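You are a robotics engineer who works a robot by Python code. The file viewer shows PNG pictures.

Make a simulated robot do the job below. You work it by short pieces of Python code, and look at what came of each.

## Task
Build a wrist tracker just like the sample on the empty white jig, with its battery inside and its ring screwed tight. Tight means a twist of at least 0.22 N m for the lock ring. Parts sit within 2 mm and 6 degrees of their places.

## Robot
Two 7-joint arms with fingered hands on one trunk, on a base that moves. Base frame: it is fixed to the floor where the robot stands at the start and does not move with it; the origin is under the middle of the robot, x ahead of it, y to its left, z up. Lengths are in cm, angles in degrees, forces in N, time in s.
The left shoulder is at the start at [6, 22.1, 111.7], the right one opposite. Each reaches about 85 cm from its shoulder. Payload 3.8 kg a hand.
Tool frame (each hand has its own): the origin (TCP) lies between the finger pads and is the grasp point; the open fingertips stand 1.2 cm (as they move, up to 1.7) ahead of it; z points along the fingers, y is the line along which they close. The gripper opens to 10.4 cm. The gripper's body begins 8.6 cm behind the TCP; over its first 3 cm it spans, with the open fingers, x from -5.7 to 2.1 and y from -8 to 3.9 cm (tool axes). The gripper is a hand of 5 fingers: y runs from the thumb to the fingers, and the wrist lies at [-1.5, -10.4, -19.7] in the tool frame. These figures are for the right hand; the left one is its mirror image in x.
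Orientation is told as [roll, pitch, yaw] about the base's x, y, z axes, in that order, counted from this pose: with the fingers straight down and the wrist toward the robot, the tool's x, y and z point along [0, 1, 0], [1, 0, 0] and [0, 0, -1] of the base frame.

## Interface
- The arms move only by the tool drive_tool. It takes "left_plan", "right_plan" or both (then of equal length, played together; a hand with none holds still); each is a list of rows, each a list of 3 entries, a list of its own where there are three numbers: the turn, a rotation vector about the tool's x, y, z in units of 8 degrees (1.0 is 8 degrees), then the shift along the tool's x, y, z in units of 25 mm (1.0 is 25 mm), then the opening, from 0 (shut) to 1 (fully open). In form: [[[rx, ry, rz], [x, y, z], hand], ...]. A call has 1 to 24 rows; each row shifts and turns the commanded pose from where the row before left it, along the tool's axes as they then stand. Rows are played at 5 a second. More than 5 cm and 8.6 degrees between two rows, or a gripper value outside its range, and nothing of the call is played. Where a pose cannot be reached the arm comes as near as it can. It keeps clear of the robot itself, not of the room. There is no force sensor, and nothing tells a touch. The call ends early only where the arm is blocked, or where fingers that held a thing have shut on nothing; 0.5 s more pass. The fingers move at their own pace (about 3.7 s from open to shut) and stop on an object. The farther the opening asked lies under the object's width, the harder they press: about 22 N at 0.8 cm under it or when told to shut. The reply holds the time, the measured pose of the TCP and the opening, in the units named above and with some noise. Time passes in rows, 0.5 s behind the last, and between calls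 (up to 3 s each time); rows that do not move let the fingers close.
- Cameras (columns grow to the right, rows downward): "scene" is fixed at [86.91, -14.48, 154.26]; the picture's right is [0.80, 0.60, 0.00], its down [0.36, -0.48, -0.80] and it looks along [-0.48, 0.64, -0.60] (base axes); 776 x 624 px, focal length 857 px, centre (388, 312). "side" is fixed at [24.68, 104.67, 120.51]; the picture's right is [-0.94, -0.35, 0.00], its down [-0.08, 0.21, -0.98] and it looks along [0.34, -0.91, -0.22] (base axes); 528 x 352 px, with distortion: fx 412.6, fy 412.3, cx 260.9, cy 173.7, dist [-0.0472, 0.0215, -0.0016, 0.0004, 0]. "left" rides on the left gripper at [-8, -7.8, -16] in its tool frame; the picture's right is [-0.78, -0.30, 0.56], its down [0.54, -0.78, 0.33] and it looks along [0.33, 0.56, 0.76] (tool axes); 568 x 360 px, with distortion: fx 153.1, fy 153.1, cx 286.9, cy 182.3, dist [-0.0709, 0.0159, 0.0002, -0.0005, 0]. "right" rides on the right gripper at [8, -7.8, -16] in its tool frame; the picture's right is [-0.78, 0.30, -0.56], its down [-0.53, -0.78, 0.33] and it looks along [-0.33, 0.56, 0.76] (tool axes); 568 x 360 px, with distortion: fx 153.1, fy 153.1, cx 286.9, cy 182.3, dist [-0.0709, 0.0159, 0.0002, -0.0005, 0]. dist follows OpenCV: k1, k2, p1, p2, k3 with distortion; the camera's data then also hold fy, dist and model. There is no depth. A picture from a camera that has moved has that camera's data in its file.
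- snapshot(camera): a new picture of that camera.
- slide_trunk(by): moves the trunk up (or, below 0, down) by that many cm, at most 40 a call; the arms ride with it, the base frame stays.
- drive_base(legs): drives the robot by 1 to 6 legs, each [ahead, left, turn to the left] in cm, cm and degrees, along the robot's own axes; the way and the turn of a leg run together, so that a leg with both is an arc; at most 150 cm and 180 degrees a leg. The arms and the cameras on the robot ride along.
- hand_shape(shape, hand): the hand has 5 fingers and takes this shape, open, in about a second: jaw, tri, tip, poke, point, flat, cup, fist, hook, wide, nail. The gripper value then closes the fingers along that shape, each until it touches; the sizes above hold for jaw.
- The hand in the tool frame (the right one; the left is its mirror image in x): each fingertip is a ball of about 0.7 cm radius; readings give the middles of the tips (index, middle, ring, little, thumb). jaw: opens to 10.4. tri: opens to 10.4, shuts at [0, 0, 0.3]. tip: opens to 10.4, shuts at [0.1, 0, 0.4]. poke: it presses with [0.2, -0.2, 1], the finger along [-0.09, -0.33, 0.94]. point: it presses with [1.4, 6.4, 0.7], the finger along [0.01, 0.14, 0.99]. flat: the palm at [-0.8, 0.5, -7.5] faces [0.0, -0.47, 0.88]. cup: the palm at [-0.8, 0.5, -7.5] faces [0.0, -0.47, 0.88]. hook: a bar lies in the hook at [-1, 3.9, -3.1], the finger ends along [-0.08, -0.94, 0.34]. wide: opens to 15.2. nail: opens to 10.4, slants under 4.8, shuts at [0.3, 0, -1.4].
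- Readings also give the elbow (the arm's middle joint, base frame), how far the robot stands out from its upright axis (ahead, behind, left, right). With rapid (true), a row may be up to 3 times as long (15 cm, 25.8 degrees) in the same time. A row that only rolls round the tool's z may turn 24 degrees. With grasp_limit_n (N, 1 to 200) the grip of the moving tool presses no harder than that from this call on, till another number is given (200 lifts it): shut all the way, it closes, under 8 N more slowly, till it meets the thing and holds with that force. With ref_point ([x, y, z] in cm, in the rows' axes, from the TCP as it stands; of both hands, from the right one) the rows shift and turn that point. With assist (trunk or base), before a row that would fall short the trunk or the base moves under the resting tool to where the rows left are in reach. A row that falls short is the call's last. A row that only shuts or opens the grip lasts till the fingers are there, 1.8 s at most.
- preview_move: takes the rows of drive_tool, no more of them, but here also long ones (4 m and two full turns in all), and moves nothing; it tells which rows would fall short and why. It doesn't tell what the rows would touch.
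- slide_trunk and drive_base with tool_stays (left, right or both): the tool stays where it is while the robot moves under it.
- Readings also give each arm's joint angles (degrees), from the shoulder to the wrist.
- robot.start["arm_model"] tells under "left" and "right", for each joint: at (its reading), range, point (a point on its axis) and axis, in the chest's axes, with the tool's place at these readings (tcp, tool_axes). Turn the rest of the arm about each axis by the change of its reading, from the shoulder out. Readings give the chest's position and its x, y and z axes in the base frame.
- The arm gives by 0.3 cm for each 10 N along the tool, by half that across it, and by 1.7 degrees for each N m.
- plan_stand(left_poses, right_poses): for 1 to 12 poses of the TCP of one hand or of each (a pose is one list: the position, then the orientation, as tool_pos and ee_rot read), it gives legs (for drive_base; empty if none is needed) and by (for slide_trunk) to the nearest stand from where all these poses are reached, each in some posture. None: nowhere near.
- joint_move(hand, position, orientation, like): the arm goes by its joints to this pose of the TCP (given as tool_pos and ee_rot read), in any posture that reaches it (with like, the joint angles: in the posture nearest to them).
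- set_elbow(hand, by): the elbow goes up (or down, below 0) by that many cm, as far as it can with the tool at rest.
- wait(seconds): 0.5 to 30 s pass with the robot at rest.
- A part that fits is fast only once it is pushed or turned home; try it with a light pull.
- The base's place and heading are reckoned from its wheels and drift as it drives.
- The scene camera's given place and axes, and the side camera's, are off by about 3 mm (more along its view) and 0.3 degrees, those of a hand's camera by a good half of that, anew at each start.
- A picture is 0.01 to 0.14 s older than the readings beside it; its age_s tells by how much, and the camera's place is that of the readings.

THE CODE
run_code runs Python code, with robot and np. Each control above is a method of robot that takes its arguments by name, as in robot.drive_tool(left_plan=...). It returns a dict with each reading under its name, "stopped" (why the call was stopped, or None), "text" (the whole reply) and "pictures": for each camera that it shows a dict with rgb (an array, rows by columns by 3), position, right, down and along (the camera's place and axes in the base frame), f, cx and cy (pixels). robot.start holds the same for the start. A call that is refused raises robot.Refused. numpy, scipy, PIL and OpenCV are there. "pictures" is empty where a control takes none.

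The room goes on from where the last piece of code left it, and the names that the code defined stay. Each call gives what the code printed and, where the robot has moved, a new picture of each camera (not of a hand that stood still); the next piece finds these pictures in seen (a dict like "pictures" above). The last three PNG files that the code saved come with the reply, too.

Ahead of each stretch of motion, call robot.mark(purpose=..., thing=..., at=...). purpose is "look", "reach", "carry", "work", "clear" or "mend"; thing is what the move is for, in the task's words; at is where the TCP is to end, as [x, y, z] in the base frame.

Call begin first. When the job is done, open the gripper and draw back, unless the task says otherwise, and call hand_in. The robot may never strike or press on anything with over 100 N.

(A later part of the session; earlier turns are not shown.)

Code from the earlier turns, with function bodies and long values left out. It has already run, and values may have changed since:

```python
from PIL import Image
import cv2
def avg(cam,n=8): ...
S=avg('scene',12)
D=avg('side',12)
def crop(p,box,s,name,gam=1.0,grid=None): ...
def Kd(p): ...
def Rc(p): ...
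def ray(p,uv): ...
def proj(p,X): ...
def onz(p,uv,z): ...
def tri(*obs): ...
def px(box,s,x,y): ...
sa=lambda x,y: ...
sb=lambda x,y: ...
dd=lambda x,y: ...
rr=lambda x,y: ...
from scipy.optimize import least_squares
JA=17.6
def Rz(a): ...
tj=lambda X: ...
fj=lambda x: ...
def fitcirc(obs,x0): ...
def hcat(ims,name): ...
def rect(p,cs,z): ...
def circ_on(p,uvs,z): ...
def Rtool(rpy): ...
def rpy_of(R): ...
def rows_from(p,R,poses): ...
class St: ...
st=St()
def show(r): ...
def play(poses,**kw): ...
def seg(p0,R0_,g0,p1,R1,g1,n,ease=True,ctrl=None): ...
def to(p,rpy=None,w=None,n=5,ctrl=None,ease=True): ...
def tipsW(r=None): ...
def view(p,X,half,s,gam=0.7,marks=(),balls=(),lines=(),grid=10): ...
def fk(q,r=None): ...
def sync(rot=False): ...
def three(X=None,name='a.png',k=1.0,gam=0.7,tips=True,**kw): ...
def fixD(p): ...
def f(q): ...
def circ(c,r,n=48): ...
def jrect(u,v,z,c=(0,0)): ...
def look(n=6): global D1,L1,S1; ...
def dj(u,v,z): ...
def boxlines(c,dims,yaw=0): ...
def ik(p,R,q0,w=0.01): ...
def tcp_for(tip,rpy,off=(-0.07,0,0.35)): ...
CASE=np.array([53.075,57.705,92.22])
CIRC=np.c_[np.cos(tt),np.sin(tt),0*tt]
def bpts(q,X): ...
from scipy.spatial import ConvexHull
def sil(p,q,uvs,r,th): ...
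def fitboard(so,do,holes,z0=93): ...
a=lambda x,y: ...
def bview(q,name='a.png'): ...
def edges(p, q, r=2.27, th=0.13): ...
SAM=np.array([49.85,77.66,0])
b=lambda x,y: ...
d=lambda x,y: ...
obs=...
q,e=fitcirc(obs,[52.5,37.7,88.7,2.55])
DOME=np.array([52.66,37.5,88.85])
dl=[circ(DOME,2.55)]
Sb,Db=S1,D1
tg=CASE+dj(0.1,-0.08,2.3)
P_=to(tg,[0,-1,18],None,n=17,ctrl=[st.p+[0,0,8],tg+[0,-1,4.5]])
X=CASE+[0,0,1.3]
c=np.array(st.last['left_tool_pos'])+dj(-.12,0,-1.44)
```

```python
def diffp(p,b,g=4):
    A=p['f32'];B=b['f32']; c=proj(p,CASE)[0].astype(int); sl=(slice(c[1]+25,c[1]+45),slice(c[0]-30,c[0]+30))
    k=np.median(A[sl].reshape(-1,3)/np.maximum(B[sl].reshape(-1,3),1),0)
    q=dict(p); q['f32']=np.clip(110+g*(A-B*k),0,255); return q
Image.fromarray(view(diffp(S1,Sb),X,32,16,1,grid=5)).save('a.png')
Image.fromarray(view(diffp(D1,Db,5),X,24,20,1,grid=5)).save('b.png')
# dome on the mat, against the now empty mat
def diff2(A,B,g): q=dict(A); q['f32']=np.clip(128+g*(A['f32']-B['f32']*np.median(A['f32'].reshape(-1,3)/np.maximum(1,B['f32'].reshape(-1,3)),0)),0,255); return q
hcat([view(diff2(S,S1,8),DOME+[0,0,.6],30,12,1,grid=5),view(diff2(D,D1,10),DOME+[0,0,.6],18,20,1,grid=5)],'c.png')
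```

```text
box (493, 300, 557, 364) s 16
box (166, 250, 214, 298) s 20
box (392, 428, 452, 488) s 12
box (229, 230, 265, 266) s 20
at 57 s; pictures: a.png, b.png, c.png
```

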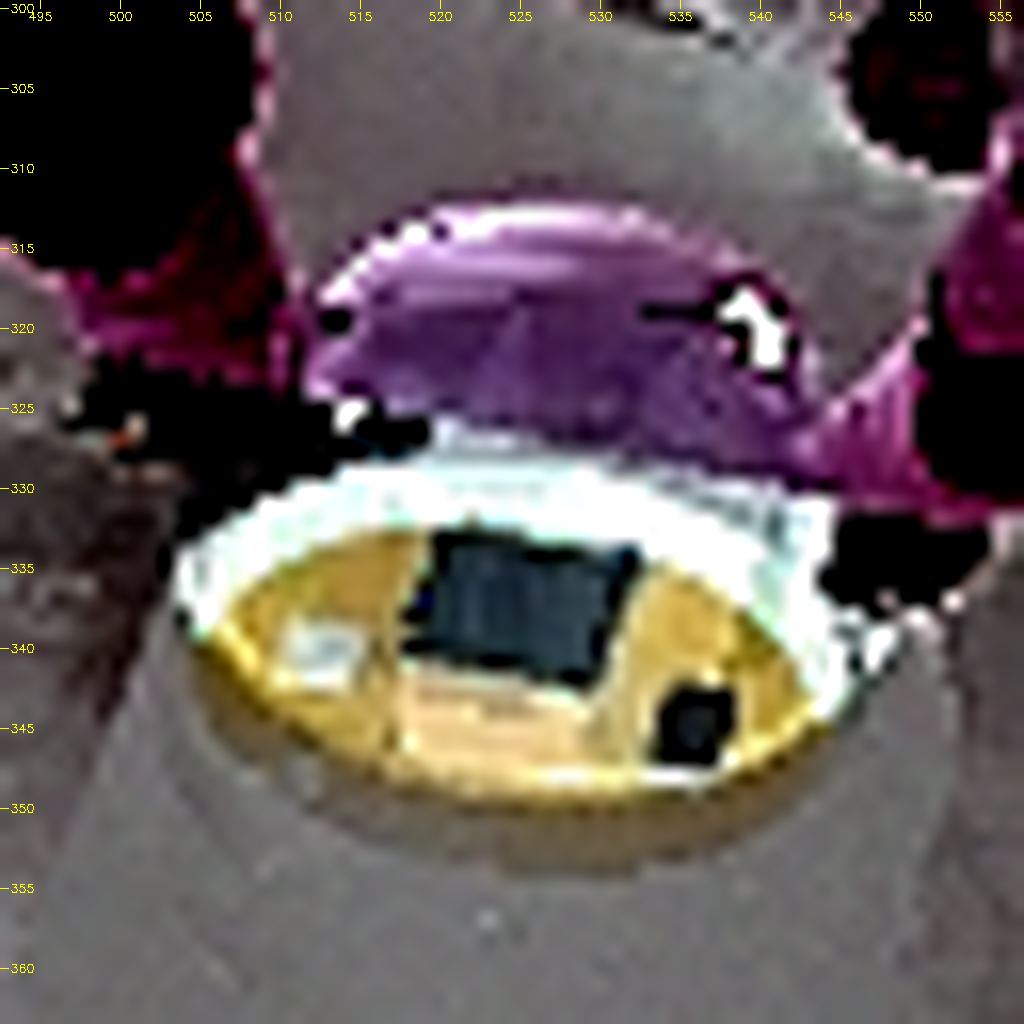

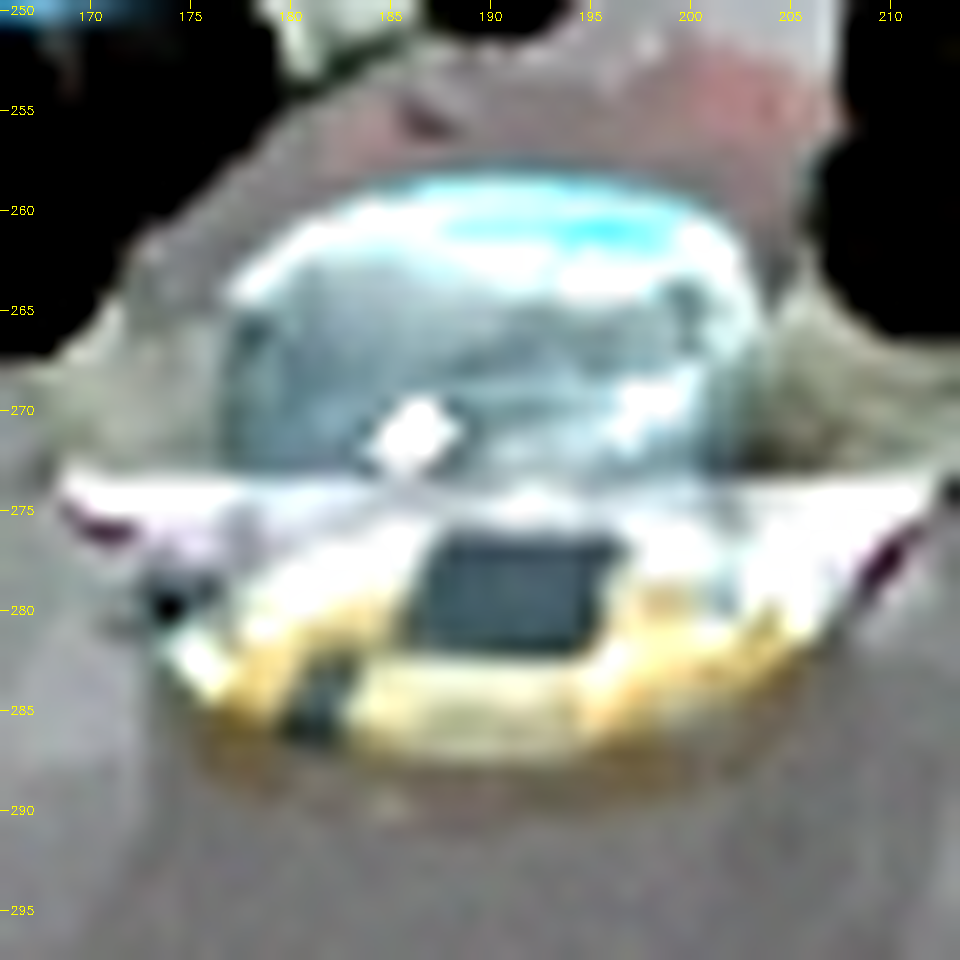

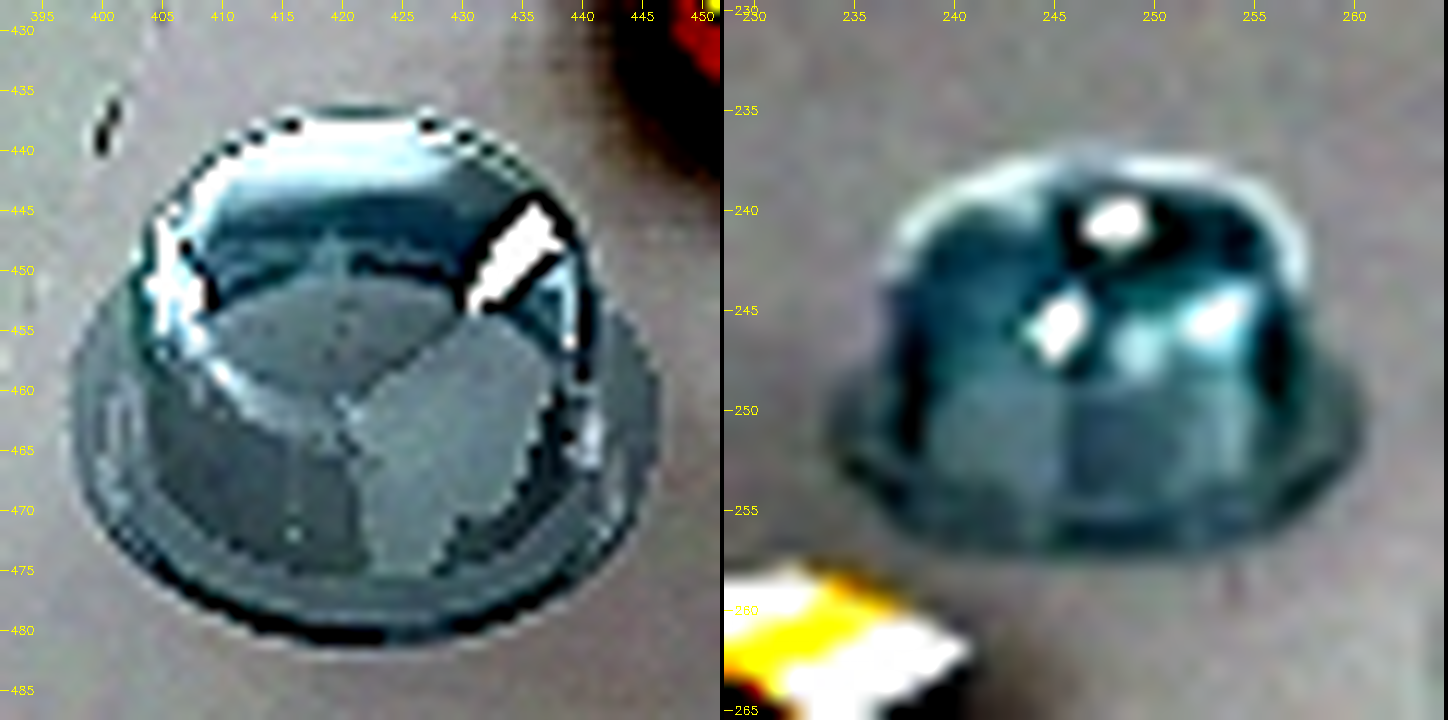

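```python
def silp(p,q,prof,uvs):
    U=proj(p,bpts(q,np.vstack([CIRC*r+[0,0,z] for r,z in prof]))); E=ConvexHull(U).equations
    return (np.array(uvs)@E[:,:2].T+E[:,2]).max(1)
a=lambda x,y:px((493,300),16,x,y); b=lambda x,y:px((166,250),20,x,y)
a0=lambda x,y:px((392,428),12,x,y); b0=lambda x,y:px((229,230),20,x-724,y)
now=dict(st=[a(*c) for c in [(303,370),(320,290),(385,230),(470,206),(550,200),(640,210),(720,245),(785,300),(818,385)]],
 sf=[a(*c) for c in [(172,570),(195,635),(260,710),(370,772),(470,798),(570,805),(680,795),(770,762),(850,700),(892,640)]],
 dt=[b(*c) for c in [(212,380),(228,290),(300,222),(400,186),(510,174),(620,182),(710,213),(755,270),(765,350)]],
 df=[b(*c) for c in [(160,650),(220,712),(330,750),(470,762),(600,745),(720,705),(820,640),(850,590)]])
mat=dict(st=[a0(*c) for c in [(138,270),(160,205),(220,155),(290,125),(360,115),(440,128),(510,160),(570,220),(595,300)]],
 sf=[a0(*c) for c in [(70,410),(85,340),(90,500),(160,585),(260,632),(370,648),(480,630),(580,575),(645,490),(662,410),(640,340)]],
 dt=[b0(*c) for c in [(880,290),(895,225),(960,178),(1040,153),(1120,148),(1220,160),(1280,195),(1307,250)]],
 df=[b0(*c) for c in [(828,430),(845,385),(850,490),(930,545),(1080,563),(1220,548),(1320,495),(1365,430),(1345,370)]])
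def domeres(q,sh,o,Sx,Dx):
    rf,rb,H,rc=sh
    top=[(rb-rc+rc*np.cos(t),H-rc+rc*np.sin(t)) for t in np.linspace(0,np.pi/2,6)]+[(rb,0)]
    fl=[(rf,0),(rf,.15),(2.28,-.25)]
    return np.r_[silp(Sx,q,top,o['st']),silp(Sx,q,fl,o['sf']),silp(Dx,q,top,o['dt']),silp(Dx,q,fl,o['df'])]
def f(x): return np.r_[domeres(np.r_[x[:5],0],x[8:],now,S1,D1),domeres(np.r_[x[5:8],0,0,0],x[8:],mat,S,D)]
s=least_squares(f,np.r_[0,0,92.9,0,0,tj(DOME),2.53,1.9,2.1,.6],x_scale=[.1,.1,.1,2,2,.1,.1,.1,.1,.1,.1,.1]); print(s.x,s.fun.std(),fj(s.x[5:8]))
DSH=s.x[8:]; dq=s.x[:5]
```

```text
[  0.045  -0.069  92.953  -1.754  -0.493  -6.484 -19.322  88.841   2.542   1.942   2.46    0.856] 0.4158486941649125 [52.736 37.369 88.841]
at 57 s; pictures: none, as the robot has not moved
```

```python
Sp,Dp,Lp=S1,D1,L1; tp=tj(st.last['left_tool_pos'])
def shift(A,B,box):
    g=lambda p:cv2.GaussianBlur(p['f32'].mean(2).astype(np.float32),(0,0),0.8)
    T=g(A)[box[1]:box[3],box[0]:box[2]]; m=25; I=g(B)[box[1]-m:box[3]+m,box[0]-m:box[2]+m]
    res=cv2.matchTemplate(I,T,cv2.TM_CCOEFF_NORMED); y,x=np.unravel_index(res.argmax(),res.shape)
    Wm=np.array([[1,0,x],[0,1,y]],np.float32); cc,Wm=cv2.findTransformECC(T,I,Wm,cv2.MOTION_TRANSLATION,(3,100,1e-6),None,1)
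    return Wm[:,2]-m
def handmove(Sp,Dp,X,hs=(30,12),hd=(26,9)):
    us=proj(Sp,X)[0];ud=proj(Dp,X)[0]
    bx=lambda u,h:(int(u[0]-h[0]),int(u[1]-h[1]),int(u[0]+h[0]),int(u[1]+h[1]))
    ds=shift(Sp,S1,bx(us,hs));dd_=shift(Dp,D1,bx(ud,hd)); Y,e=tri((S1,us+ds),(D1,ud+dd_)); print('px',ds,dd_,e); return tj(Y)-tj(X)
X0=st.p+[0,0,2.2]
r=play(to(st.p+dj(-0.05,0.1,-0.3),n=2))
look(); print(tj(st.last['left_tool_pos'])-tp, handmove(Sp,Dp,X0), Rz(JA).T@(L1['position']-Lp['position']))
ln=[circ([CASE[0],CASE[1],92.66],2.54)]
hcat([view(diffp(S1,Sb),X,32,12,1,grid=5,lines=ln),view(diffp(D1,Db,5),X,24,16,1,grid=5,lines=ln)],'a.png')
```

```text
t 57.7 stop None pos [53.0, 57.87, 94.31] rot [-0.1, -1.3, 18.2] w 3.48 | cmd [53.12 57.74 94.22] [ 0. -1. 18.] 0.0
  tips [[-0.01, 2.33, 0.45], [0.89, -0.28, -5.83], [2.49, -0.57, -6.47], [3.68, -0.61, -6.99], [0.02, -2.57, 0.23]] q [-28.5, 92.0, 40.9, 85.7, 80.0, -55.5, 18.5] base [-0.12, 0.21, -0.1] chest [2.21, -0.02, 112.32]
px [-0.189  1.564] [0.123 0.744] [array([-0., -0.]), array([-0., -0.])]
[-0.12  0.02 -0.11] [ 0.01 -0.09 -0.15] [-0.045  0.056 -0.16 ]
box (493, 300, 557, 364) s 12
box (166, 250, 214, 298) s 16
at 58 s; pictures: scene, side, a.png
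```

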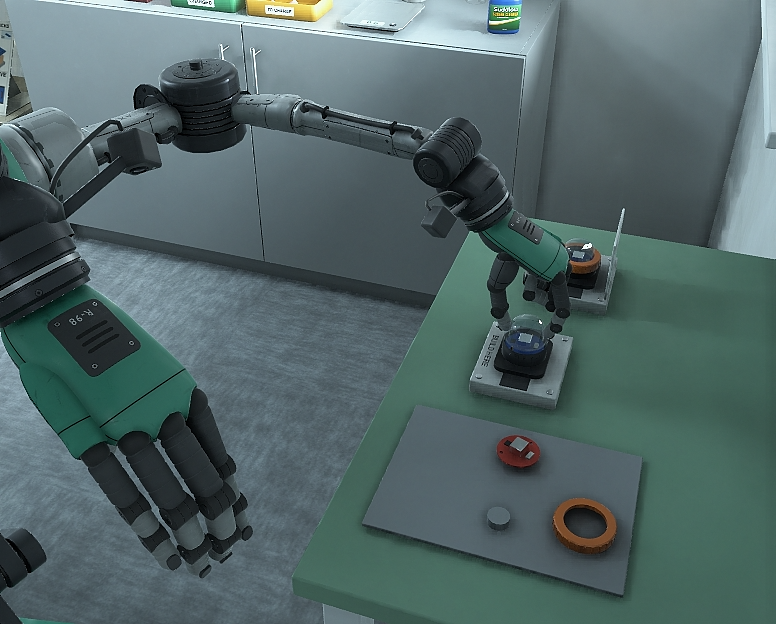

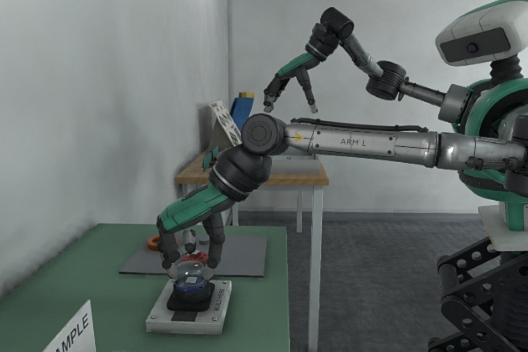

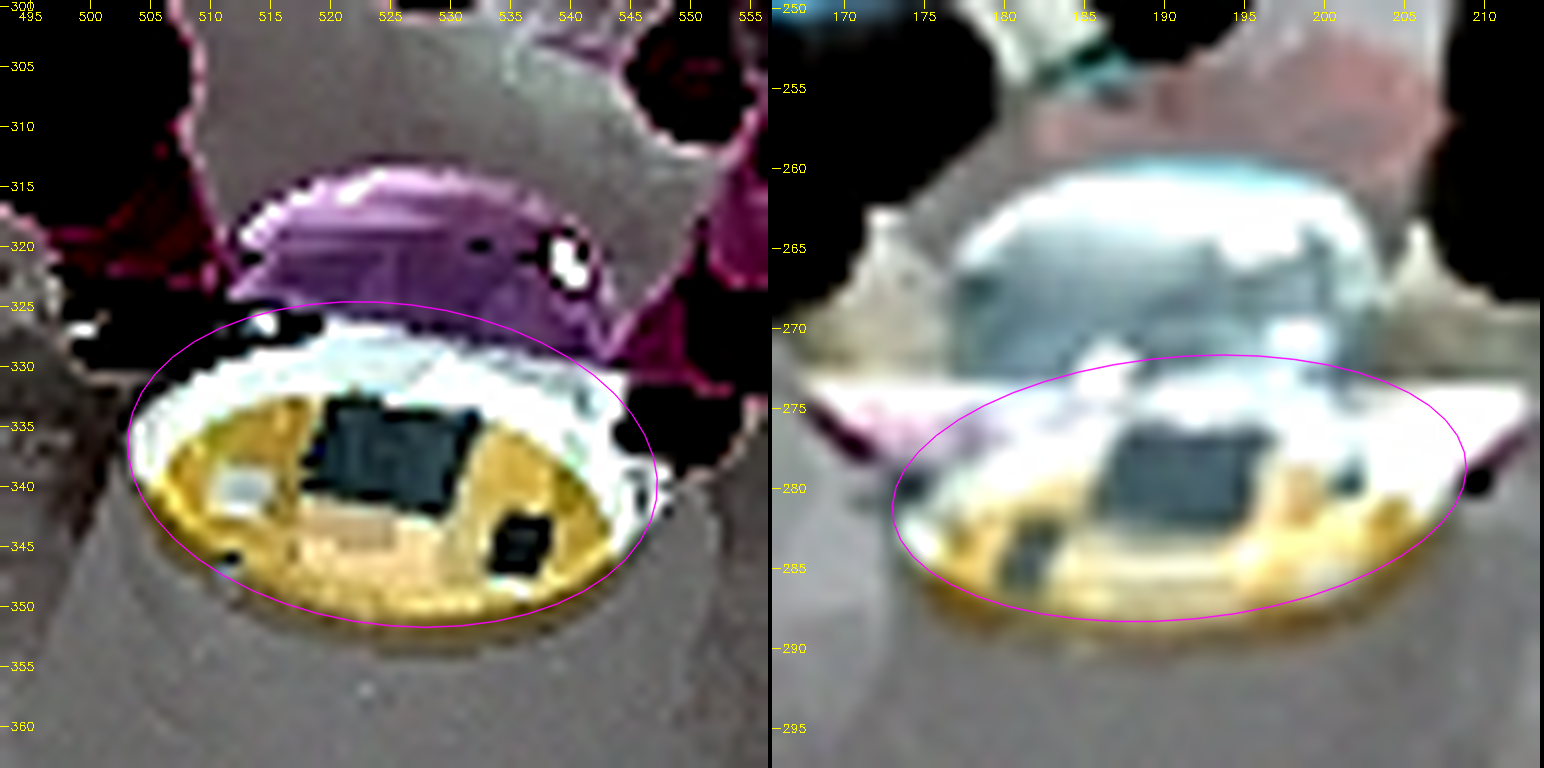

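```python
r=play(to(st.p+dj(0,0.0,-0.7),n=4,ease=False))
look(); print(tj(st.last['left_tool_pos'])-tp, Rz(JA).T@(L1['position']-Lp['position']))
def domeline(p,q):
    rf,rb,H,rc=DSH
    prof=[(rb-rc+rc*np.cos(t),H-rc+rc*np.sin(t)) for t in np.linspace(0,np.pi/2,6)]+[(rb,0.3)]
    W=bpts(q,np.vstack([CIRC*r+[0,0,z] for r,z in prof])); v=ConvexHull(proj(p,W)).vertices
    return [W[np.r_[v,v[0]]],bpts(q,np.r_[CIRC,CIRC[:1]]*rf)]
qi=np.array([-0.01,-0.03,92.22,0,0,0])
hcat([view(diffp(S1,Sb),X,32,12,1,grid=5,lines=domeline(S1,qi)),view(diffp(D1,Db,5),X,24,16,1,grid=5,lines=domeline(D1,qi))],'a.png')
three(X,'b.png',tips=False,gam=0.55)
```

```text
t 58.6 stop None pos [52.95, 57.86, 93.71] rot [-0.2, -0.9, 18.1] w 3.5 | cmd [53.12 57.74 93.52] [ 0. -1. 18.] 0.0
  tips [[-0.01, 2.33, 0.45], [0.89, -0.28, -5.83], [2.49, -0.57, -6.47], [3.68, -0.61, -6.99], [-0.1, -2.53, 0.36]] q [-28.9, 92.1, 40.4, 85.5, 80.5, -54.9, 18.5] base [-0.12, 0.21, -0.1] chest [2.19, -0.02, 112.32]
[-0.17  0.03 -0.71] [ 0.043  0.07  -0.77 ]
box (493, 300, 557, 364) s 12
box (166, 250, 214, 298) s 16
box (490, 297, 560, 367) s 8.0
box (167, 251, 213, 297) s 12.0
box (264, 182, 320, 238) s 10.0
at 59 s; pictures: scene, left, side, a.png, b.png
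```

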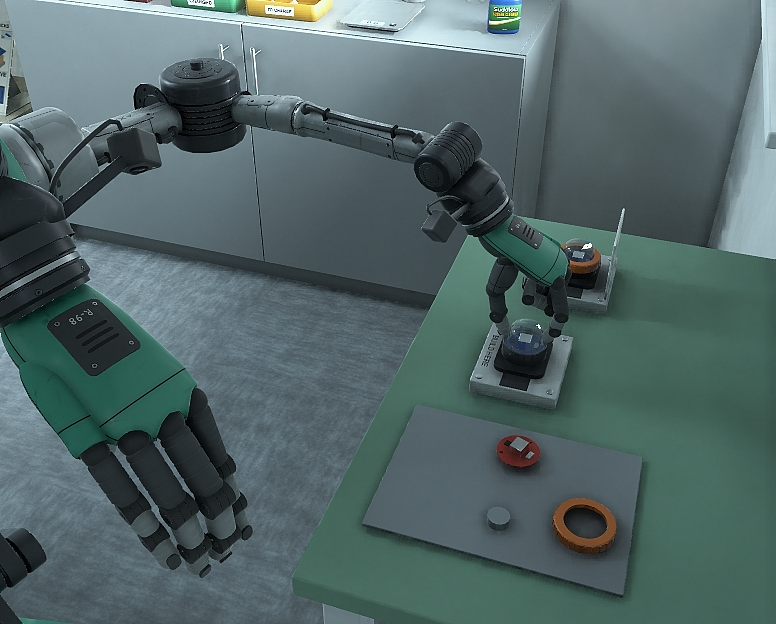

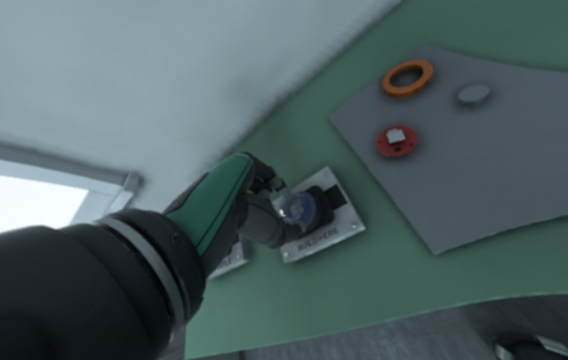

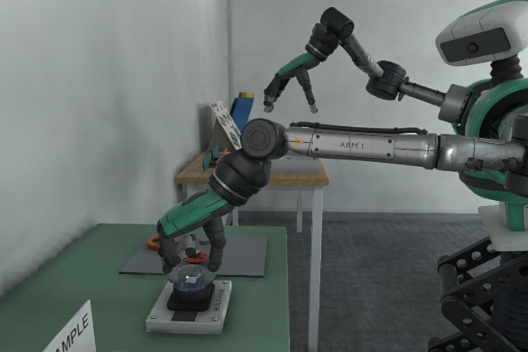

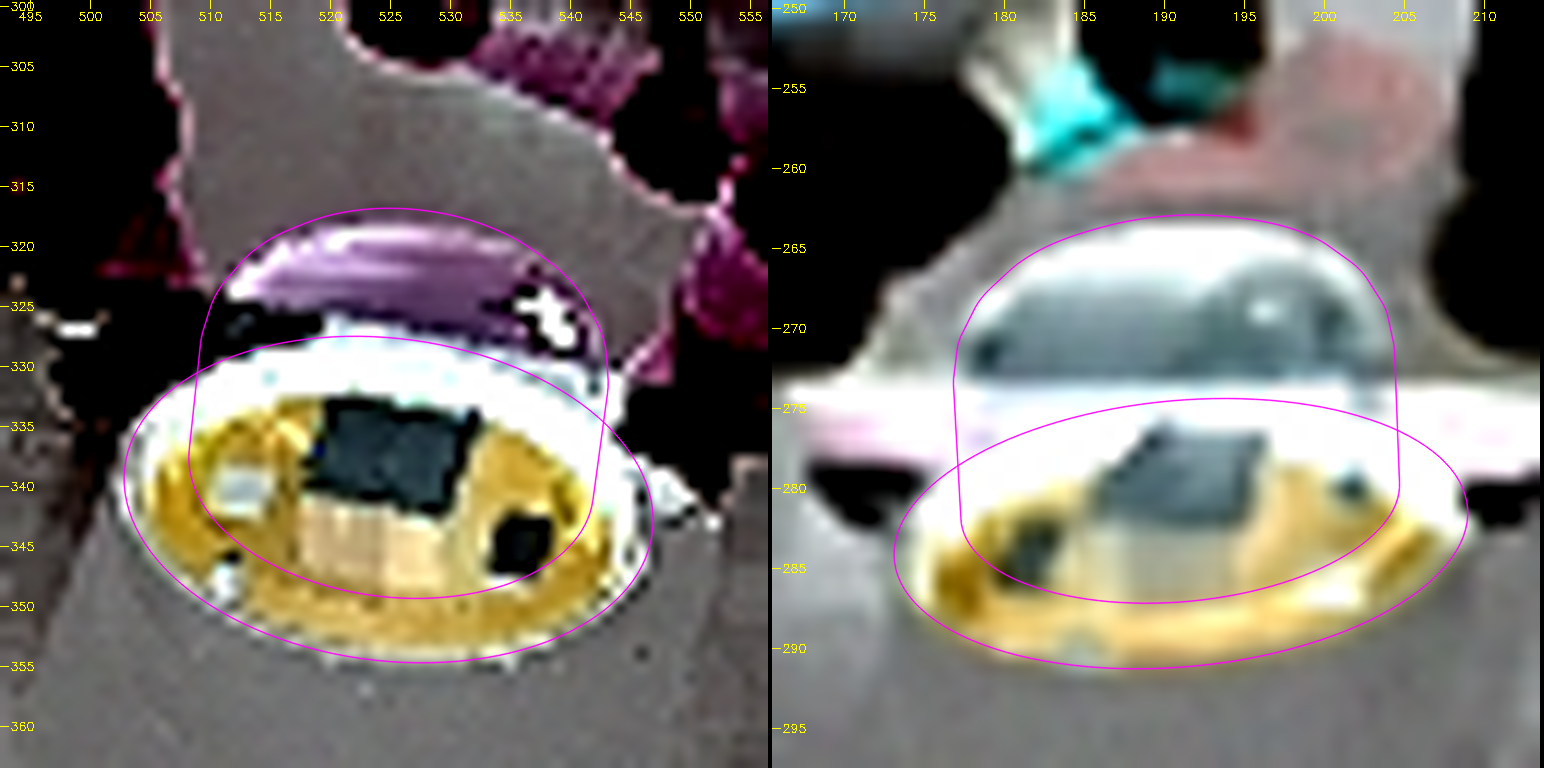

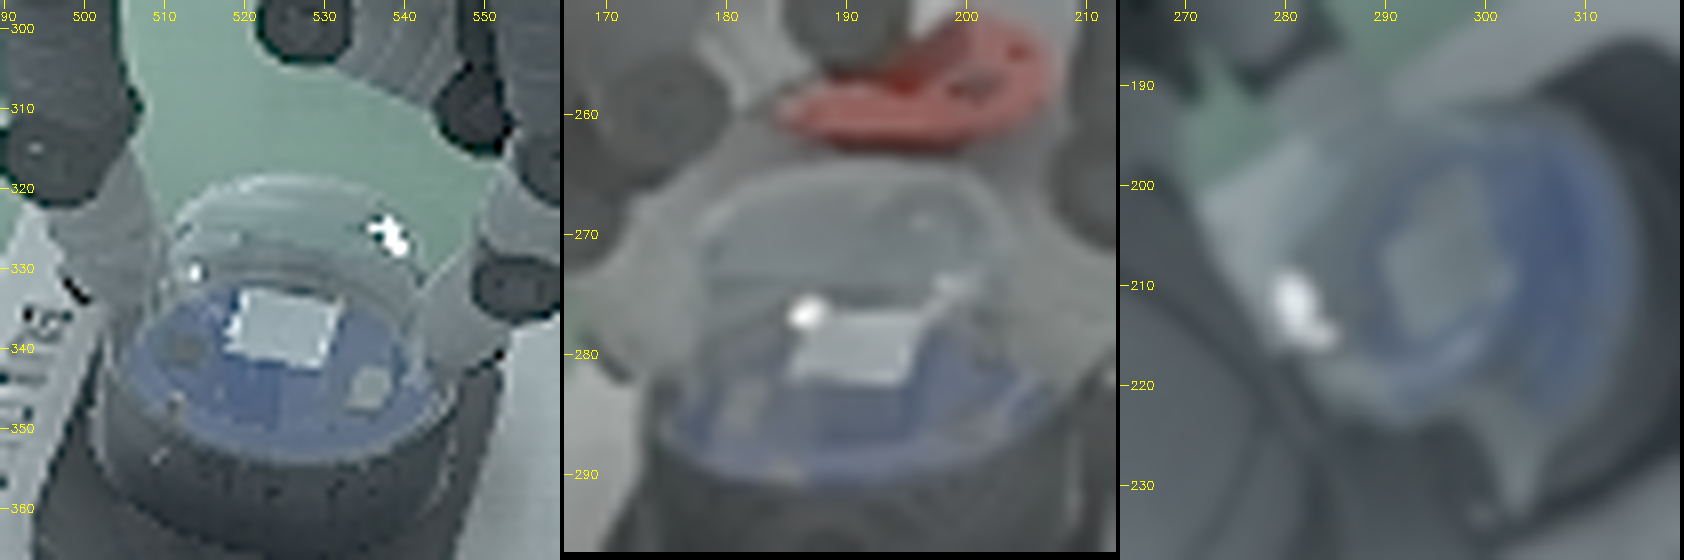

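```python
robot.mark(purpose='clear',thing='clear dome',at=list(st.p+[0,0,4]))
r=play([(st.p+[0,0,0.1],st.R,5.8/10.4)]*5)
RING=np.array([69.87,39.87,89.64])
robot.mark(purpose='reach',thing='lock ring',at=[69.87,39.8,89.65])
tg=np.array([69.9,39.7,94.0])
r=play(to(tg,[0,-1,35],10.4,n=13,ctrl=[st.p+[0,0,8],tg+[-2,2,3]]))
show(robot.hand_shape(shape='tri',hand='left')); st.g=1.0
look()
hcat([view(diffp(S1,Sb),X,32,12,1,grid=5,lines=domeline(S1,qi)),view(diffp(D1,Db,5),X,24,16,1,grid=5,lines=domeline(D1,qi))],'a.png')
qs=np.r_[tj(SAM)[:2],92.22,0,0,0]
hcat([view(S1,X,32,12,.6,grid=5,lines=domeline(S1,qi)),view(S1,SAM+[0,0,93.3],32,12,.6,grid=5,lines=domeline(S1,qs))],'b.png')
```

```text
t 60.1 stop None pos [53.03, 57.68, 93.61] rot [-0.2, -0.9, 18.1] w 5.7 | cmd [53.12 57.74 93.62] [ 0. -1. 18.] 5.8
  tips [[-0.01, 3.62, 0.42], [0.89, -0.36, -4.72], [2.52, -0.7, -5.7], [3.65, -0.79, -6.48], [-0.06, -3.71, 0.23]] q [-29.0, 92.3, 40.3, 85.5, 80.6, -54.7, 18.7] base [-0.12, 0.21, -0.1] chest [2.21, -0.02, 112.32]
t 63.3 stop None pos [69.94, 39.76, 94.0] rot [0.0, -0.9, 34.9] w 9.76 | cmd [69.9 39.7 94. ] [ 0. -1. 35.] 10.4
  tips [[0.11, 5.78, 0.21], [0.89, -0.41, -4.71], [2.48, -0.69, -5.5], [3.62, -0.82, -6.18], [-0.03, -6.05, 0.08]] q [-52.8, 140.7, 43.4, 63.9, 87.8, -52.8, 62.3] base [-0.12, 0.21, -0.1] chest [2.21, -0.04, 112.32]
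t 64.2 stop None pos [69.94, 39.8, 94.0] rot [0.0, -0.9, 34.9] w 9.27 | cmd [69.9 39.7 94. ] [ 0. -1. 35.] 10.4
  tips [[-0.8, 5.86, 0.26], [0.91, 5.35, 0.48], [2.48, -0.69, -5.5], [3.62, -0.82, -6.18], [-0.03, -6.05, 0.08]] q [-52.8, 140.6, 43.4, 64.0, 87.7, -52.8, 62.3] base [-0.12, 0.21, -0.1] chest [2.22, -0.03, 112.32]
box (493, 300, 557, 364) s 12
box (166, 250, 214, 298) s 16
box (493, 300, 557, 364) s 12
box (546, 218, 610, 282) s 12
at 67 s; pictures: scene, left, side, a.png, b.png
```

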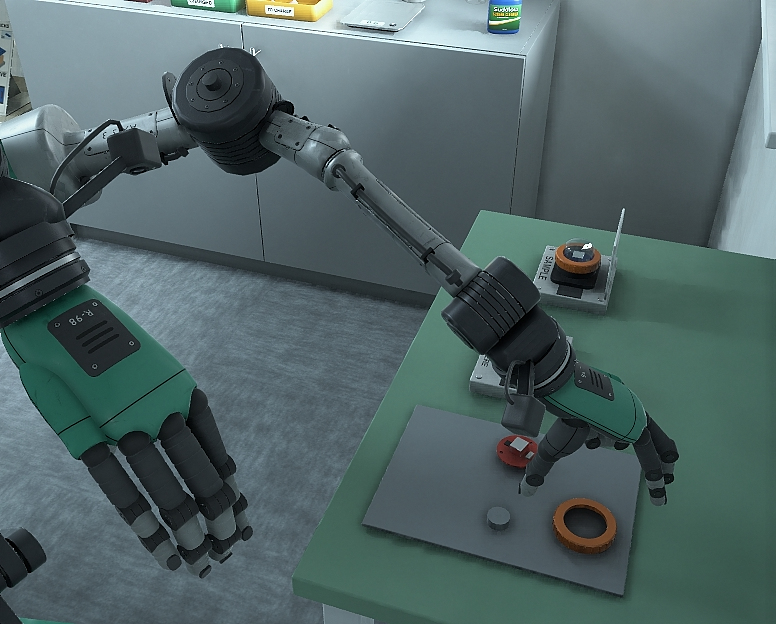

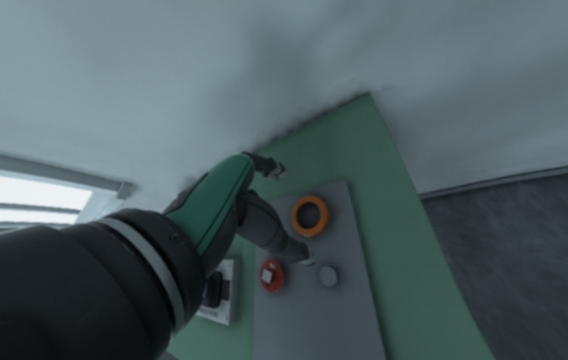

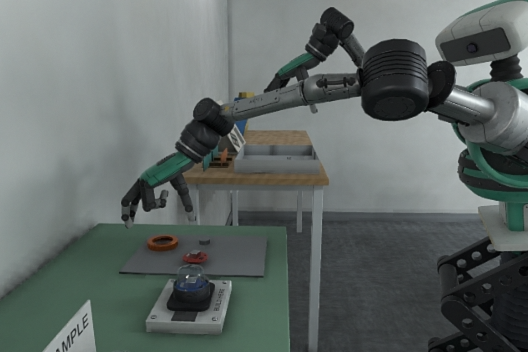

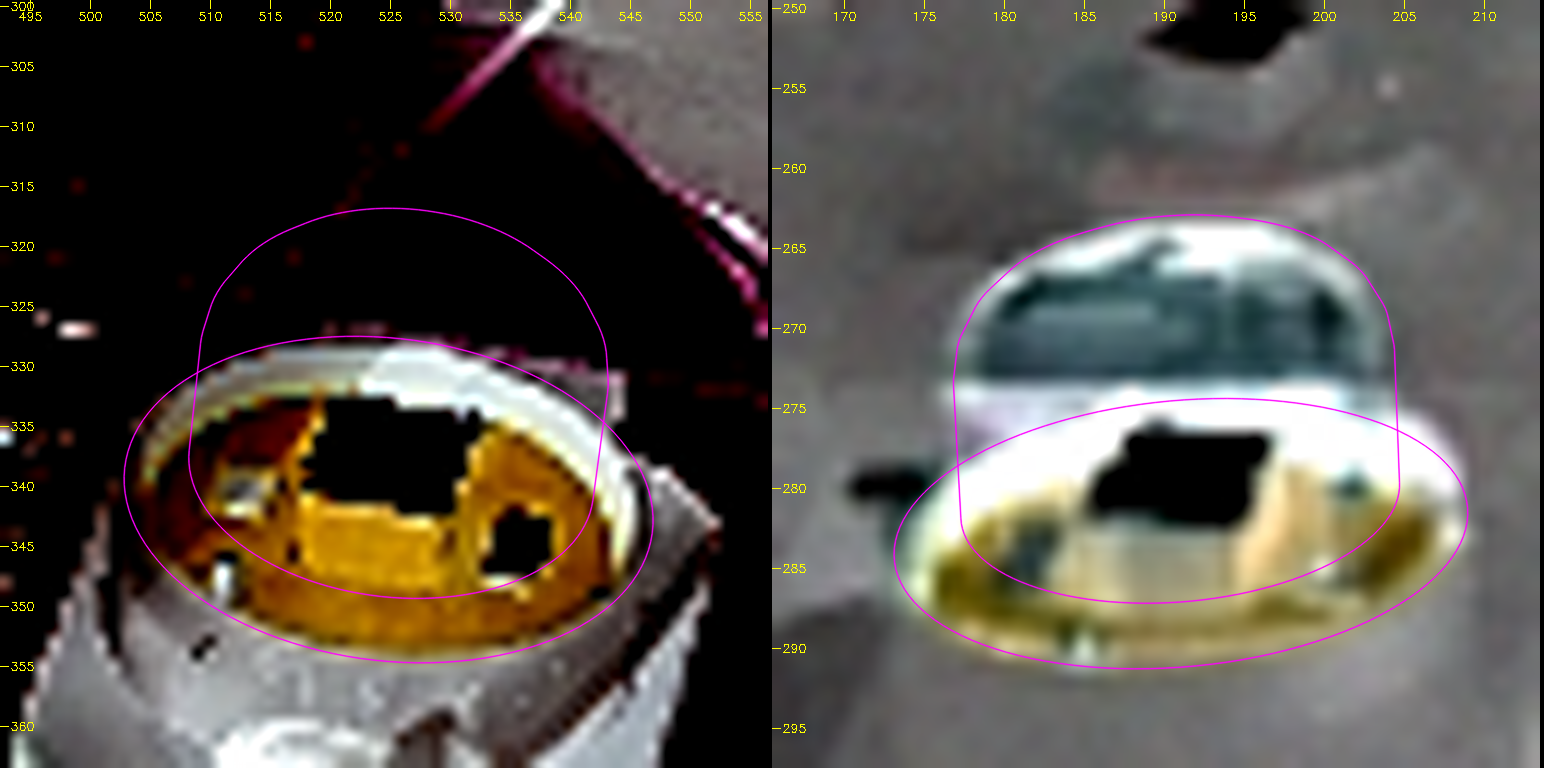

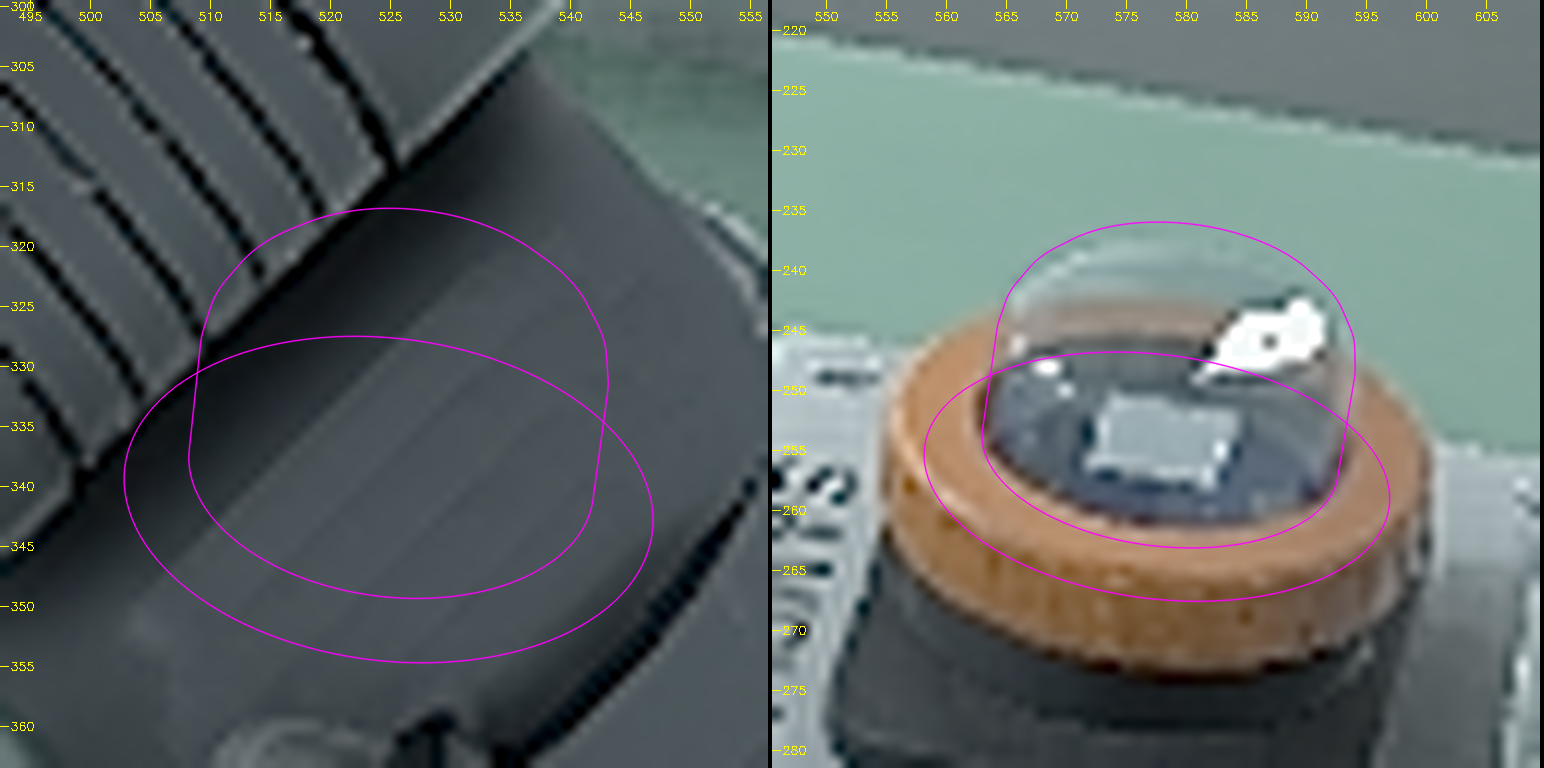

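```python
P_=to([69.88,39.72,89.62],None,8.0,n=8); P_=[(p,R,max(8.0/10.4,1-(i+1)*0.06)) for i,(p,R,g) in enumerate(P_)]
r=play(P_)
look()
def three(X=None,name='a.png',k=1.0,gam=0.7,tips=True,**kw):
    X=st.p if X is None else np.array(X); T=tipsW(); bl=[(T[0],.7),(T[1],.7),(T[4],.7)] if tips else []
    hcat([view(S1,X,35*k,8/k,gam,balls=bl,**kw),view(D1,X,23*k,12/k,gam,balls=bl,**kw),view(L1,X,28*k,10/k,gam,balls=bl,**kw)],name)
three(RING,k=1.7,lines=[circ(RING,2.98)])
print([ (Rz(35).T@(t-RING)).round(2) for t in tipsW()[[0,1,4]]])
```

```text
t 71.0 stop None pos [69.91, 39.84, 89.77] rot [0.0, -0.9, 34.9] w 7.98 | cmd [69.88 39.72 89.62] [ 0. -1. 35.] 8.0
  tips [[-0.88, 4.66, 0.41], [0.86, 4.73, 0.42], [2.48, -0.69, -5.5], [3.62, -0.82, -6.18], [0.03, -4.82, 0.26]] q [-56.5, 140.9, 41.8, 64.7, 85.2, -48.7, 66.5] base [-0.12, 0.21, -0.1] chest [2.22, -0.03, 112.32]
box (525, 461, 644, 580) s 4.705882352941177
box (123, 200, 202, 278) s 7.0588235294117645
box (242, 162, 337, 257) s 5.882352941176471
[array([ 4.68, -0.94, -0.21]), array([ 4.75,  0.8 , -0.22]), array([-4.8 , -0.01, -0.21])]
at 71 s; pictures: scene, left, side, a.png
```

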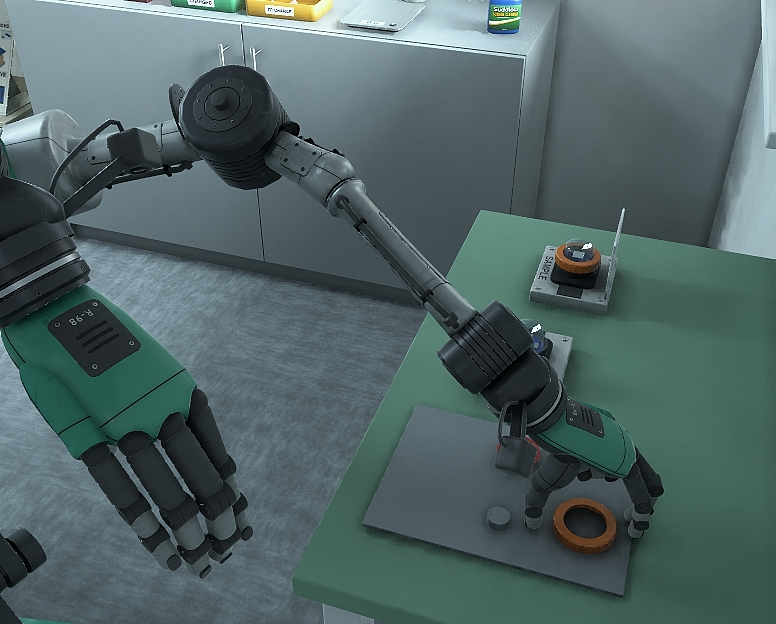

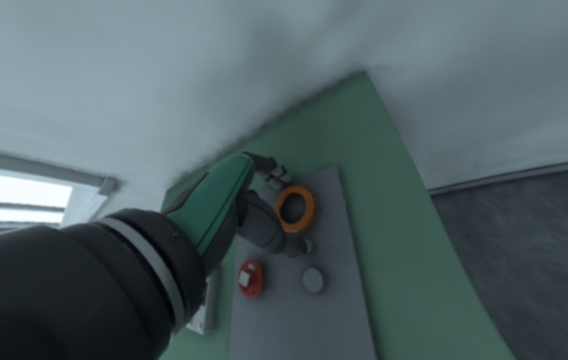

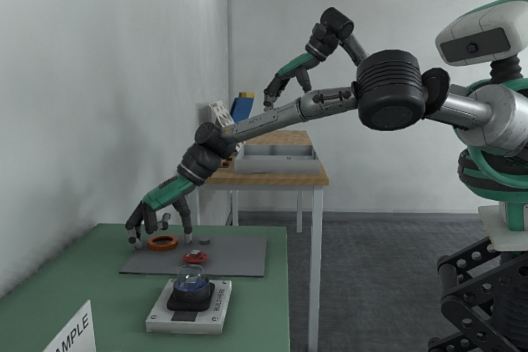

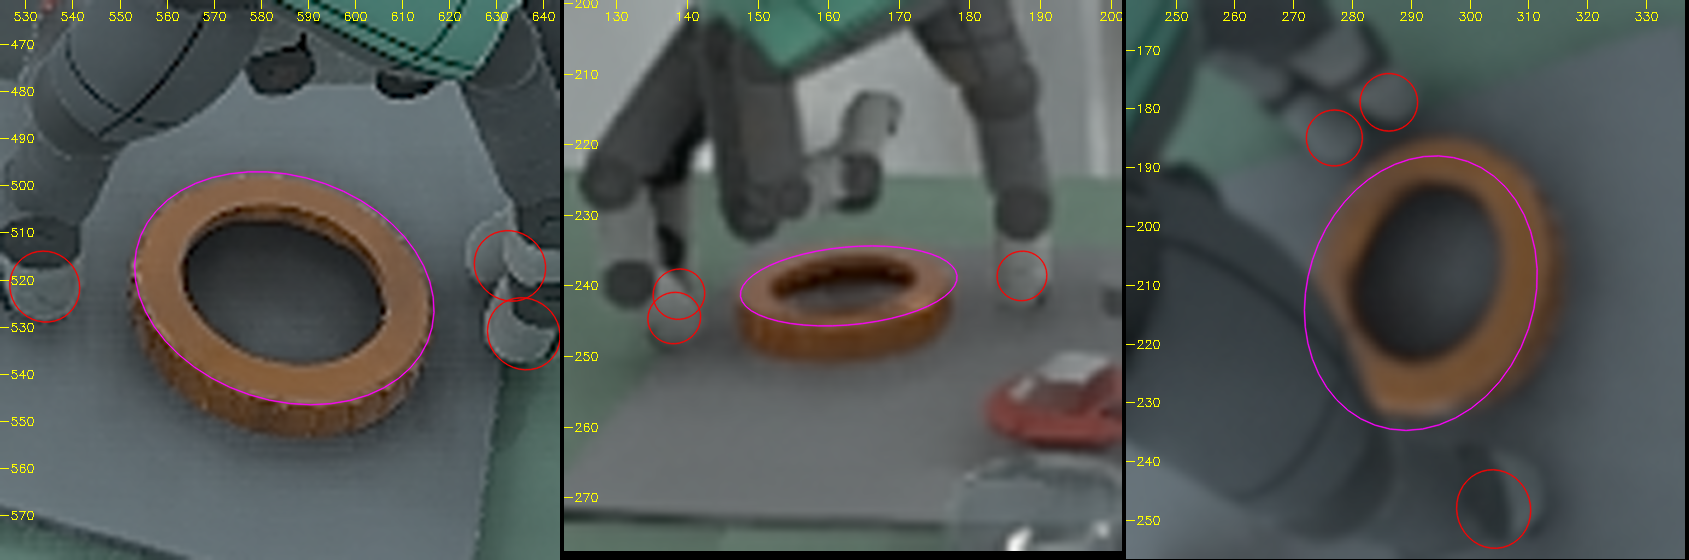

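```python
P_=to(st.p+Rz(35)@[0.05,-0.06,-0.24],n=1); P_=[(P_[0][0],P_[0][1],7.2/10.4)]
P_+= [(P_[-1][0],P_[-1][1],0.0)]*8
r=play(P_,grasp_limit_n=10)
look()
three(RING,k=1.5,lines=[circ(RING,2.98)])
print([ (Rz(35).T@(t-RING)).round(2) for t in tipsW()[[0,1,4]]])
for y0 in (110,125):
    W=[(st.p+[0,0,6],[0,-1,50]),([53.1,57.7,97.5],[0,-1,y0]),([53.1,57.7,93],[0,-1,y0])]+[([53.1,57.7,93],[0,-1,y]) for y in (60,0,-30,-45,-55)]
    print(robot.preview_move(left_plan=rows_from(st.p,st.R,[(q,Rtool(y),0) for q,y in W]))['text'][:200])
```

```text
t 74.3 stop None pos [69.85, 39.79, 89.61] rot [0.0, -0.7, 34.9] w 5.1 | cmd [69.96 39.7  89.38] [ 0. -1. 35.] 0.0
  tips [[-0.86, 3.13, 0.43], [0.84, 3.02, 0.4], [2.51, -0.57, -6.52], [3.77, -0.64, -6.98], [-0.01, -3.8, 0.3]] q [-56.8, 141.0, 42.0, 64.2, 85.6, -48.7, 66.1] base [-0.12, 0.21, -0.1] chest [2.16, 0.0, 112.18]
box (532, 468, 637, 573) s 5.333333333333333
box (128, 205, 197, 274) s 8.0
box (248, 168, 332, 252) s 6.666666666666667
[array([ 3.07, -0.92, -0.42]), array([ 2.96,  0.78, -0.39]), array([-3.86, -0.06, -0.38])]
every row is in reach
left fingertips at the last pose, as now bent (base frame): [[54.1, 54.8, 92.7], [55.4, 55.8, 92.7], [54.8, 59.7, 99.5], [55.7, 60.5, 100.0], [50.9, 60.9, 92.7]]
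every row is in reach
left fingertips at the last pose, as now bent (base frame): [[54.1, 54.8, 92.7], [55.4, 55.8, 92.7], [54.8, 59.7, 99.5], [55.7, 60.5, 100.0], [50.9, 60.9, 92.7]]
at 74 s; pictures: scene, left, side, a.png
```

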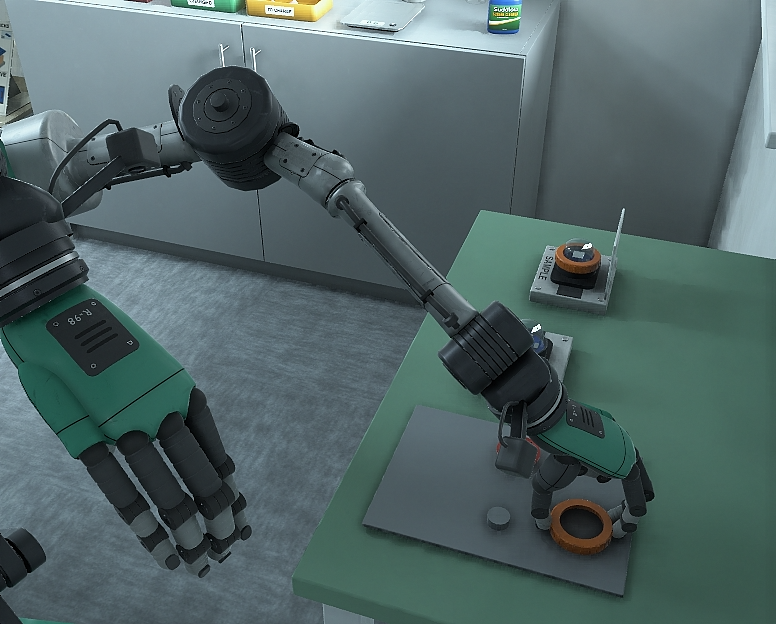

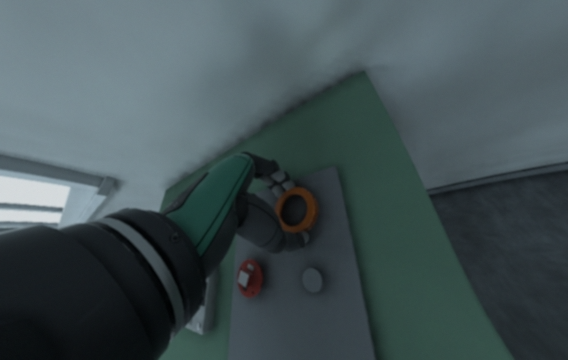

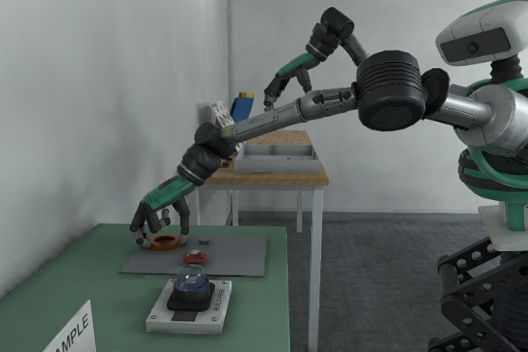

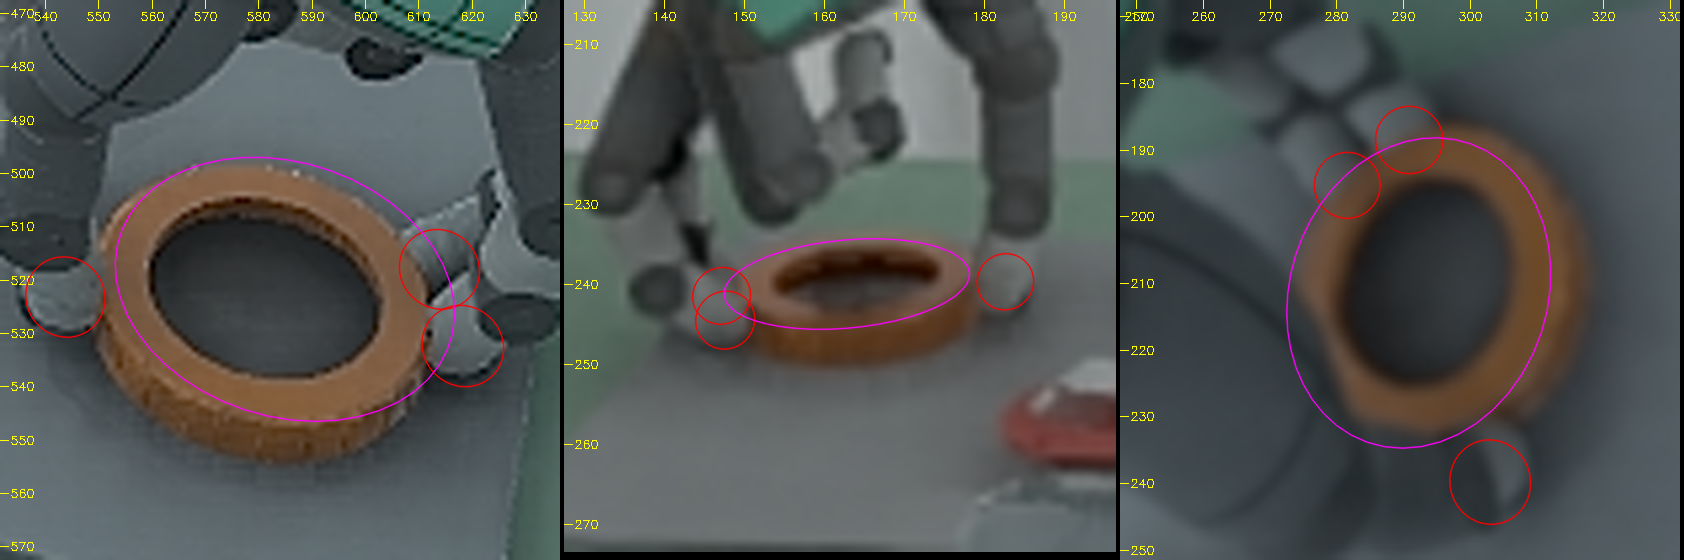

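```python
robot.mark(purpose='carry',thing='lock ring',at=[53.0,58.0,93.1])
ROFF=np.array([-0.08,-0.3,0.0])
rp=[0,-0.8,115]
tg=tcp_for([CASE[0]+0.05,CASE[1]-0.12,95.4],rp,ROFF)
P_=to(tg,rp,None,n=18,ctrl=[st.p+[0,0,9],tg+[1,-1,4.5]])
r=play(P_)
look(); X=np.array([CASE[0],CASE[1],94.4])
Image.fromarray(view(S1,X,36,14,0.6,grid=5)).save('a.png')
Image.fromarray(view(D1,X,28,18,0.6,grid=5)).save('b.png')
Image.fromarray(view(L1,X,34,15,0.6,grid=5)).save('c.png')
```

```text
t 78.4 stop None pos [52.94, 57.97, 95.65] rot [-0.3, -0.7, 115.1] w 5.1 | cmd [52.93 57.82 95.4 ] [  0.   -0.8 115. ] 0.0
  tips [[-0.86, 3.13, 0.43], [0.84, 3.02, 0.4], [2.51, -0.57, -6.52], [3.77, -0.64, -6.98], [0.0, -3.6, 0.35]] q [-44.2, 130.4, 31.8, 62.1, 89.5, -92.2, 115.3] base [-0.12, 0.21, -0.1] chest [2.15, 0.05, 112.17]
box (490, 290, 562, 362) s 14
box (162, 240, 218, 296) s 18
box (262, 180, 330, 248) s 15
at 78 s; pictures: scene, left, side, a.png, b.png, c.png
```

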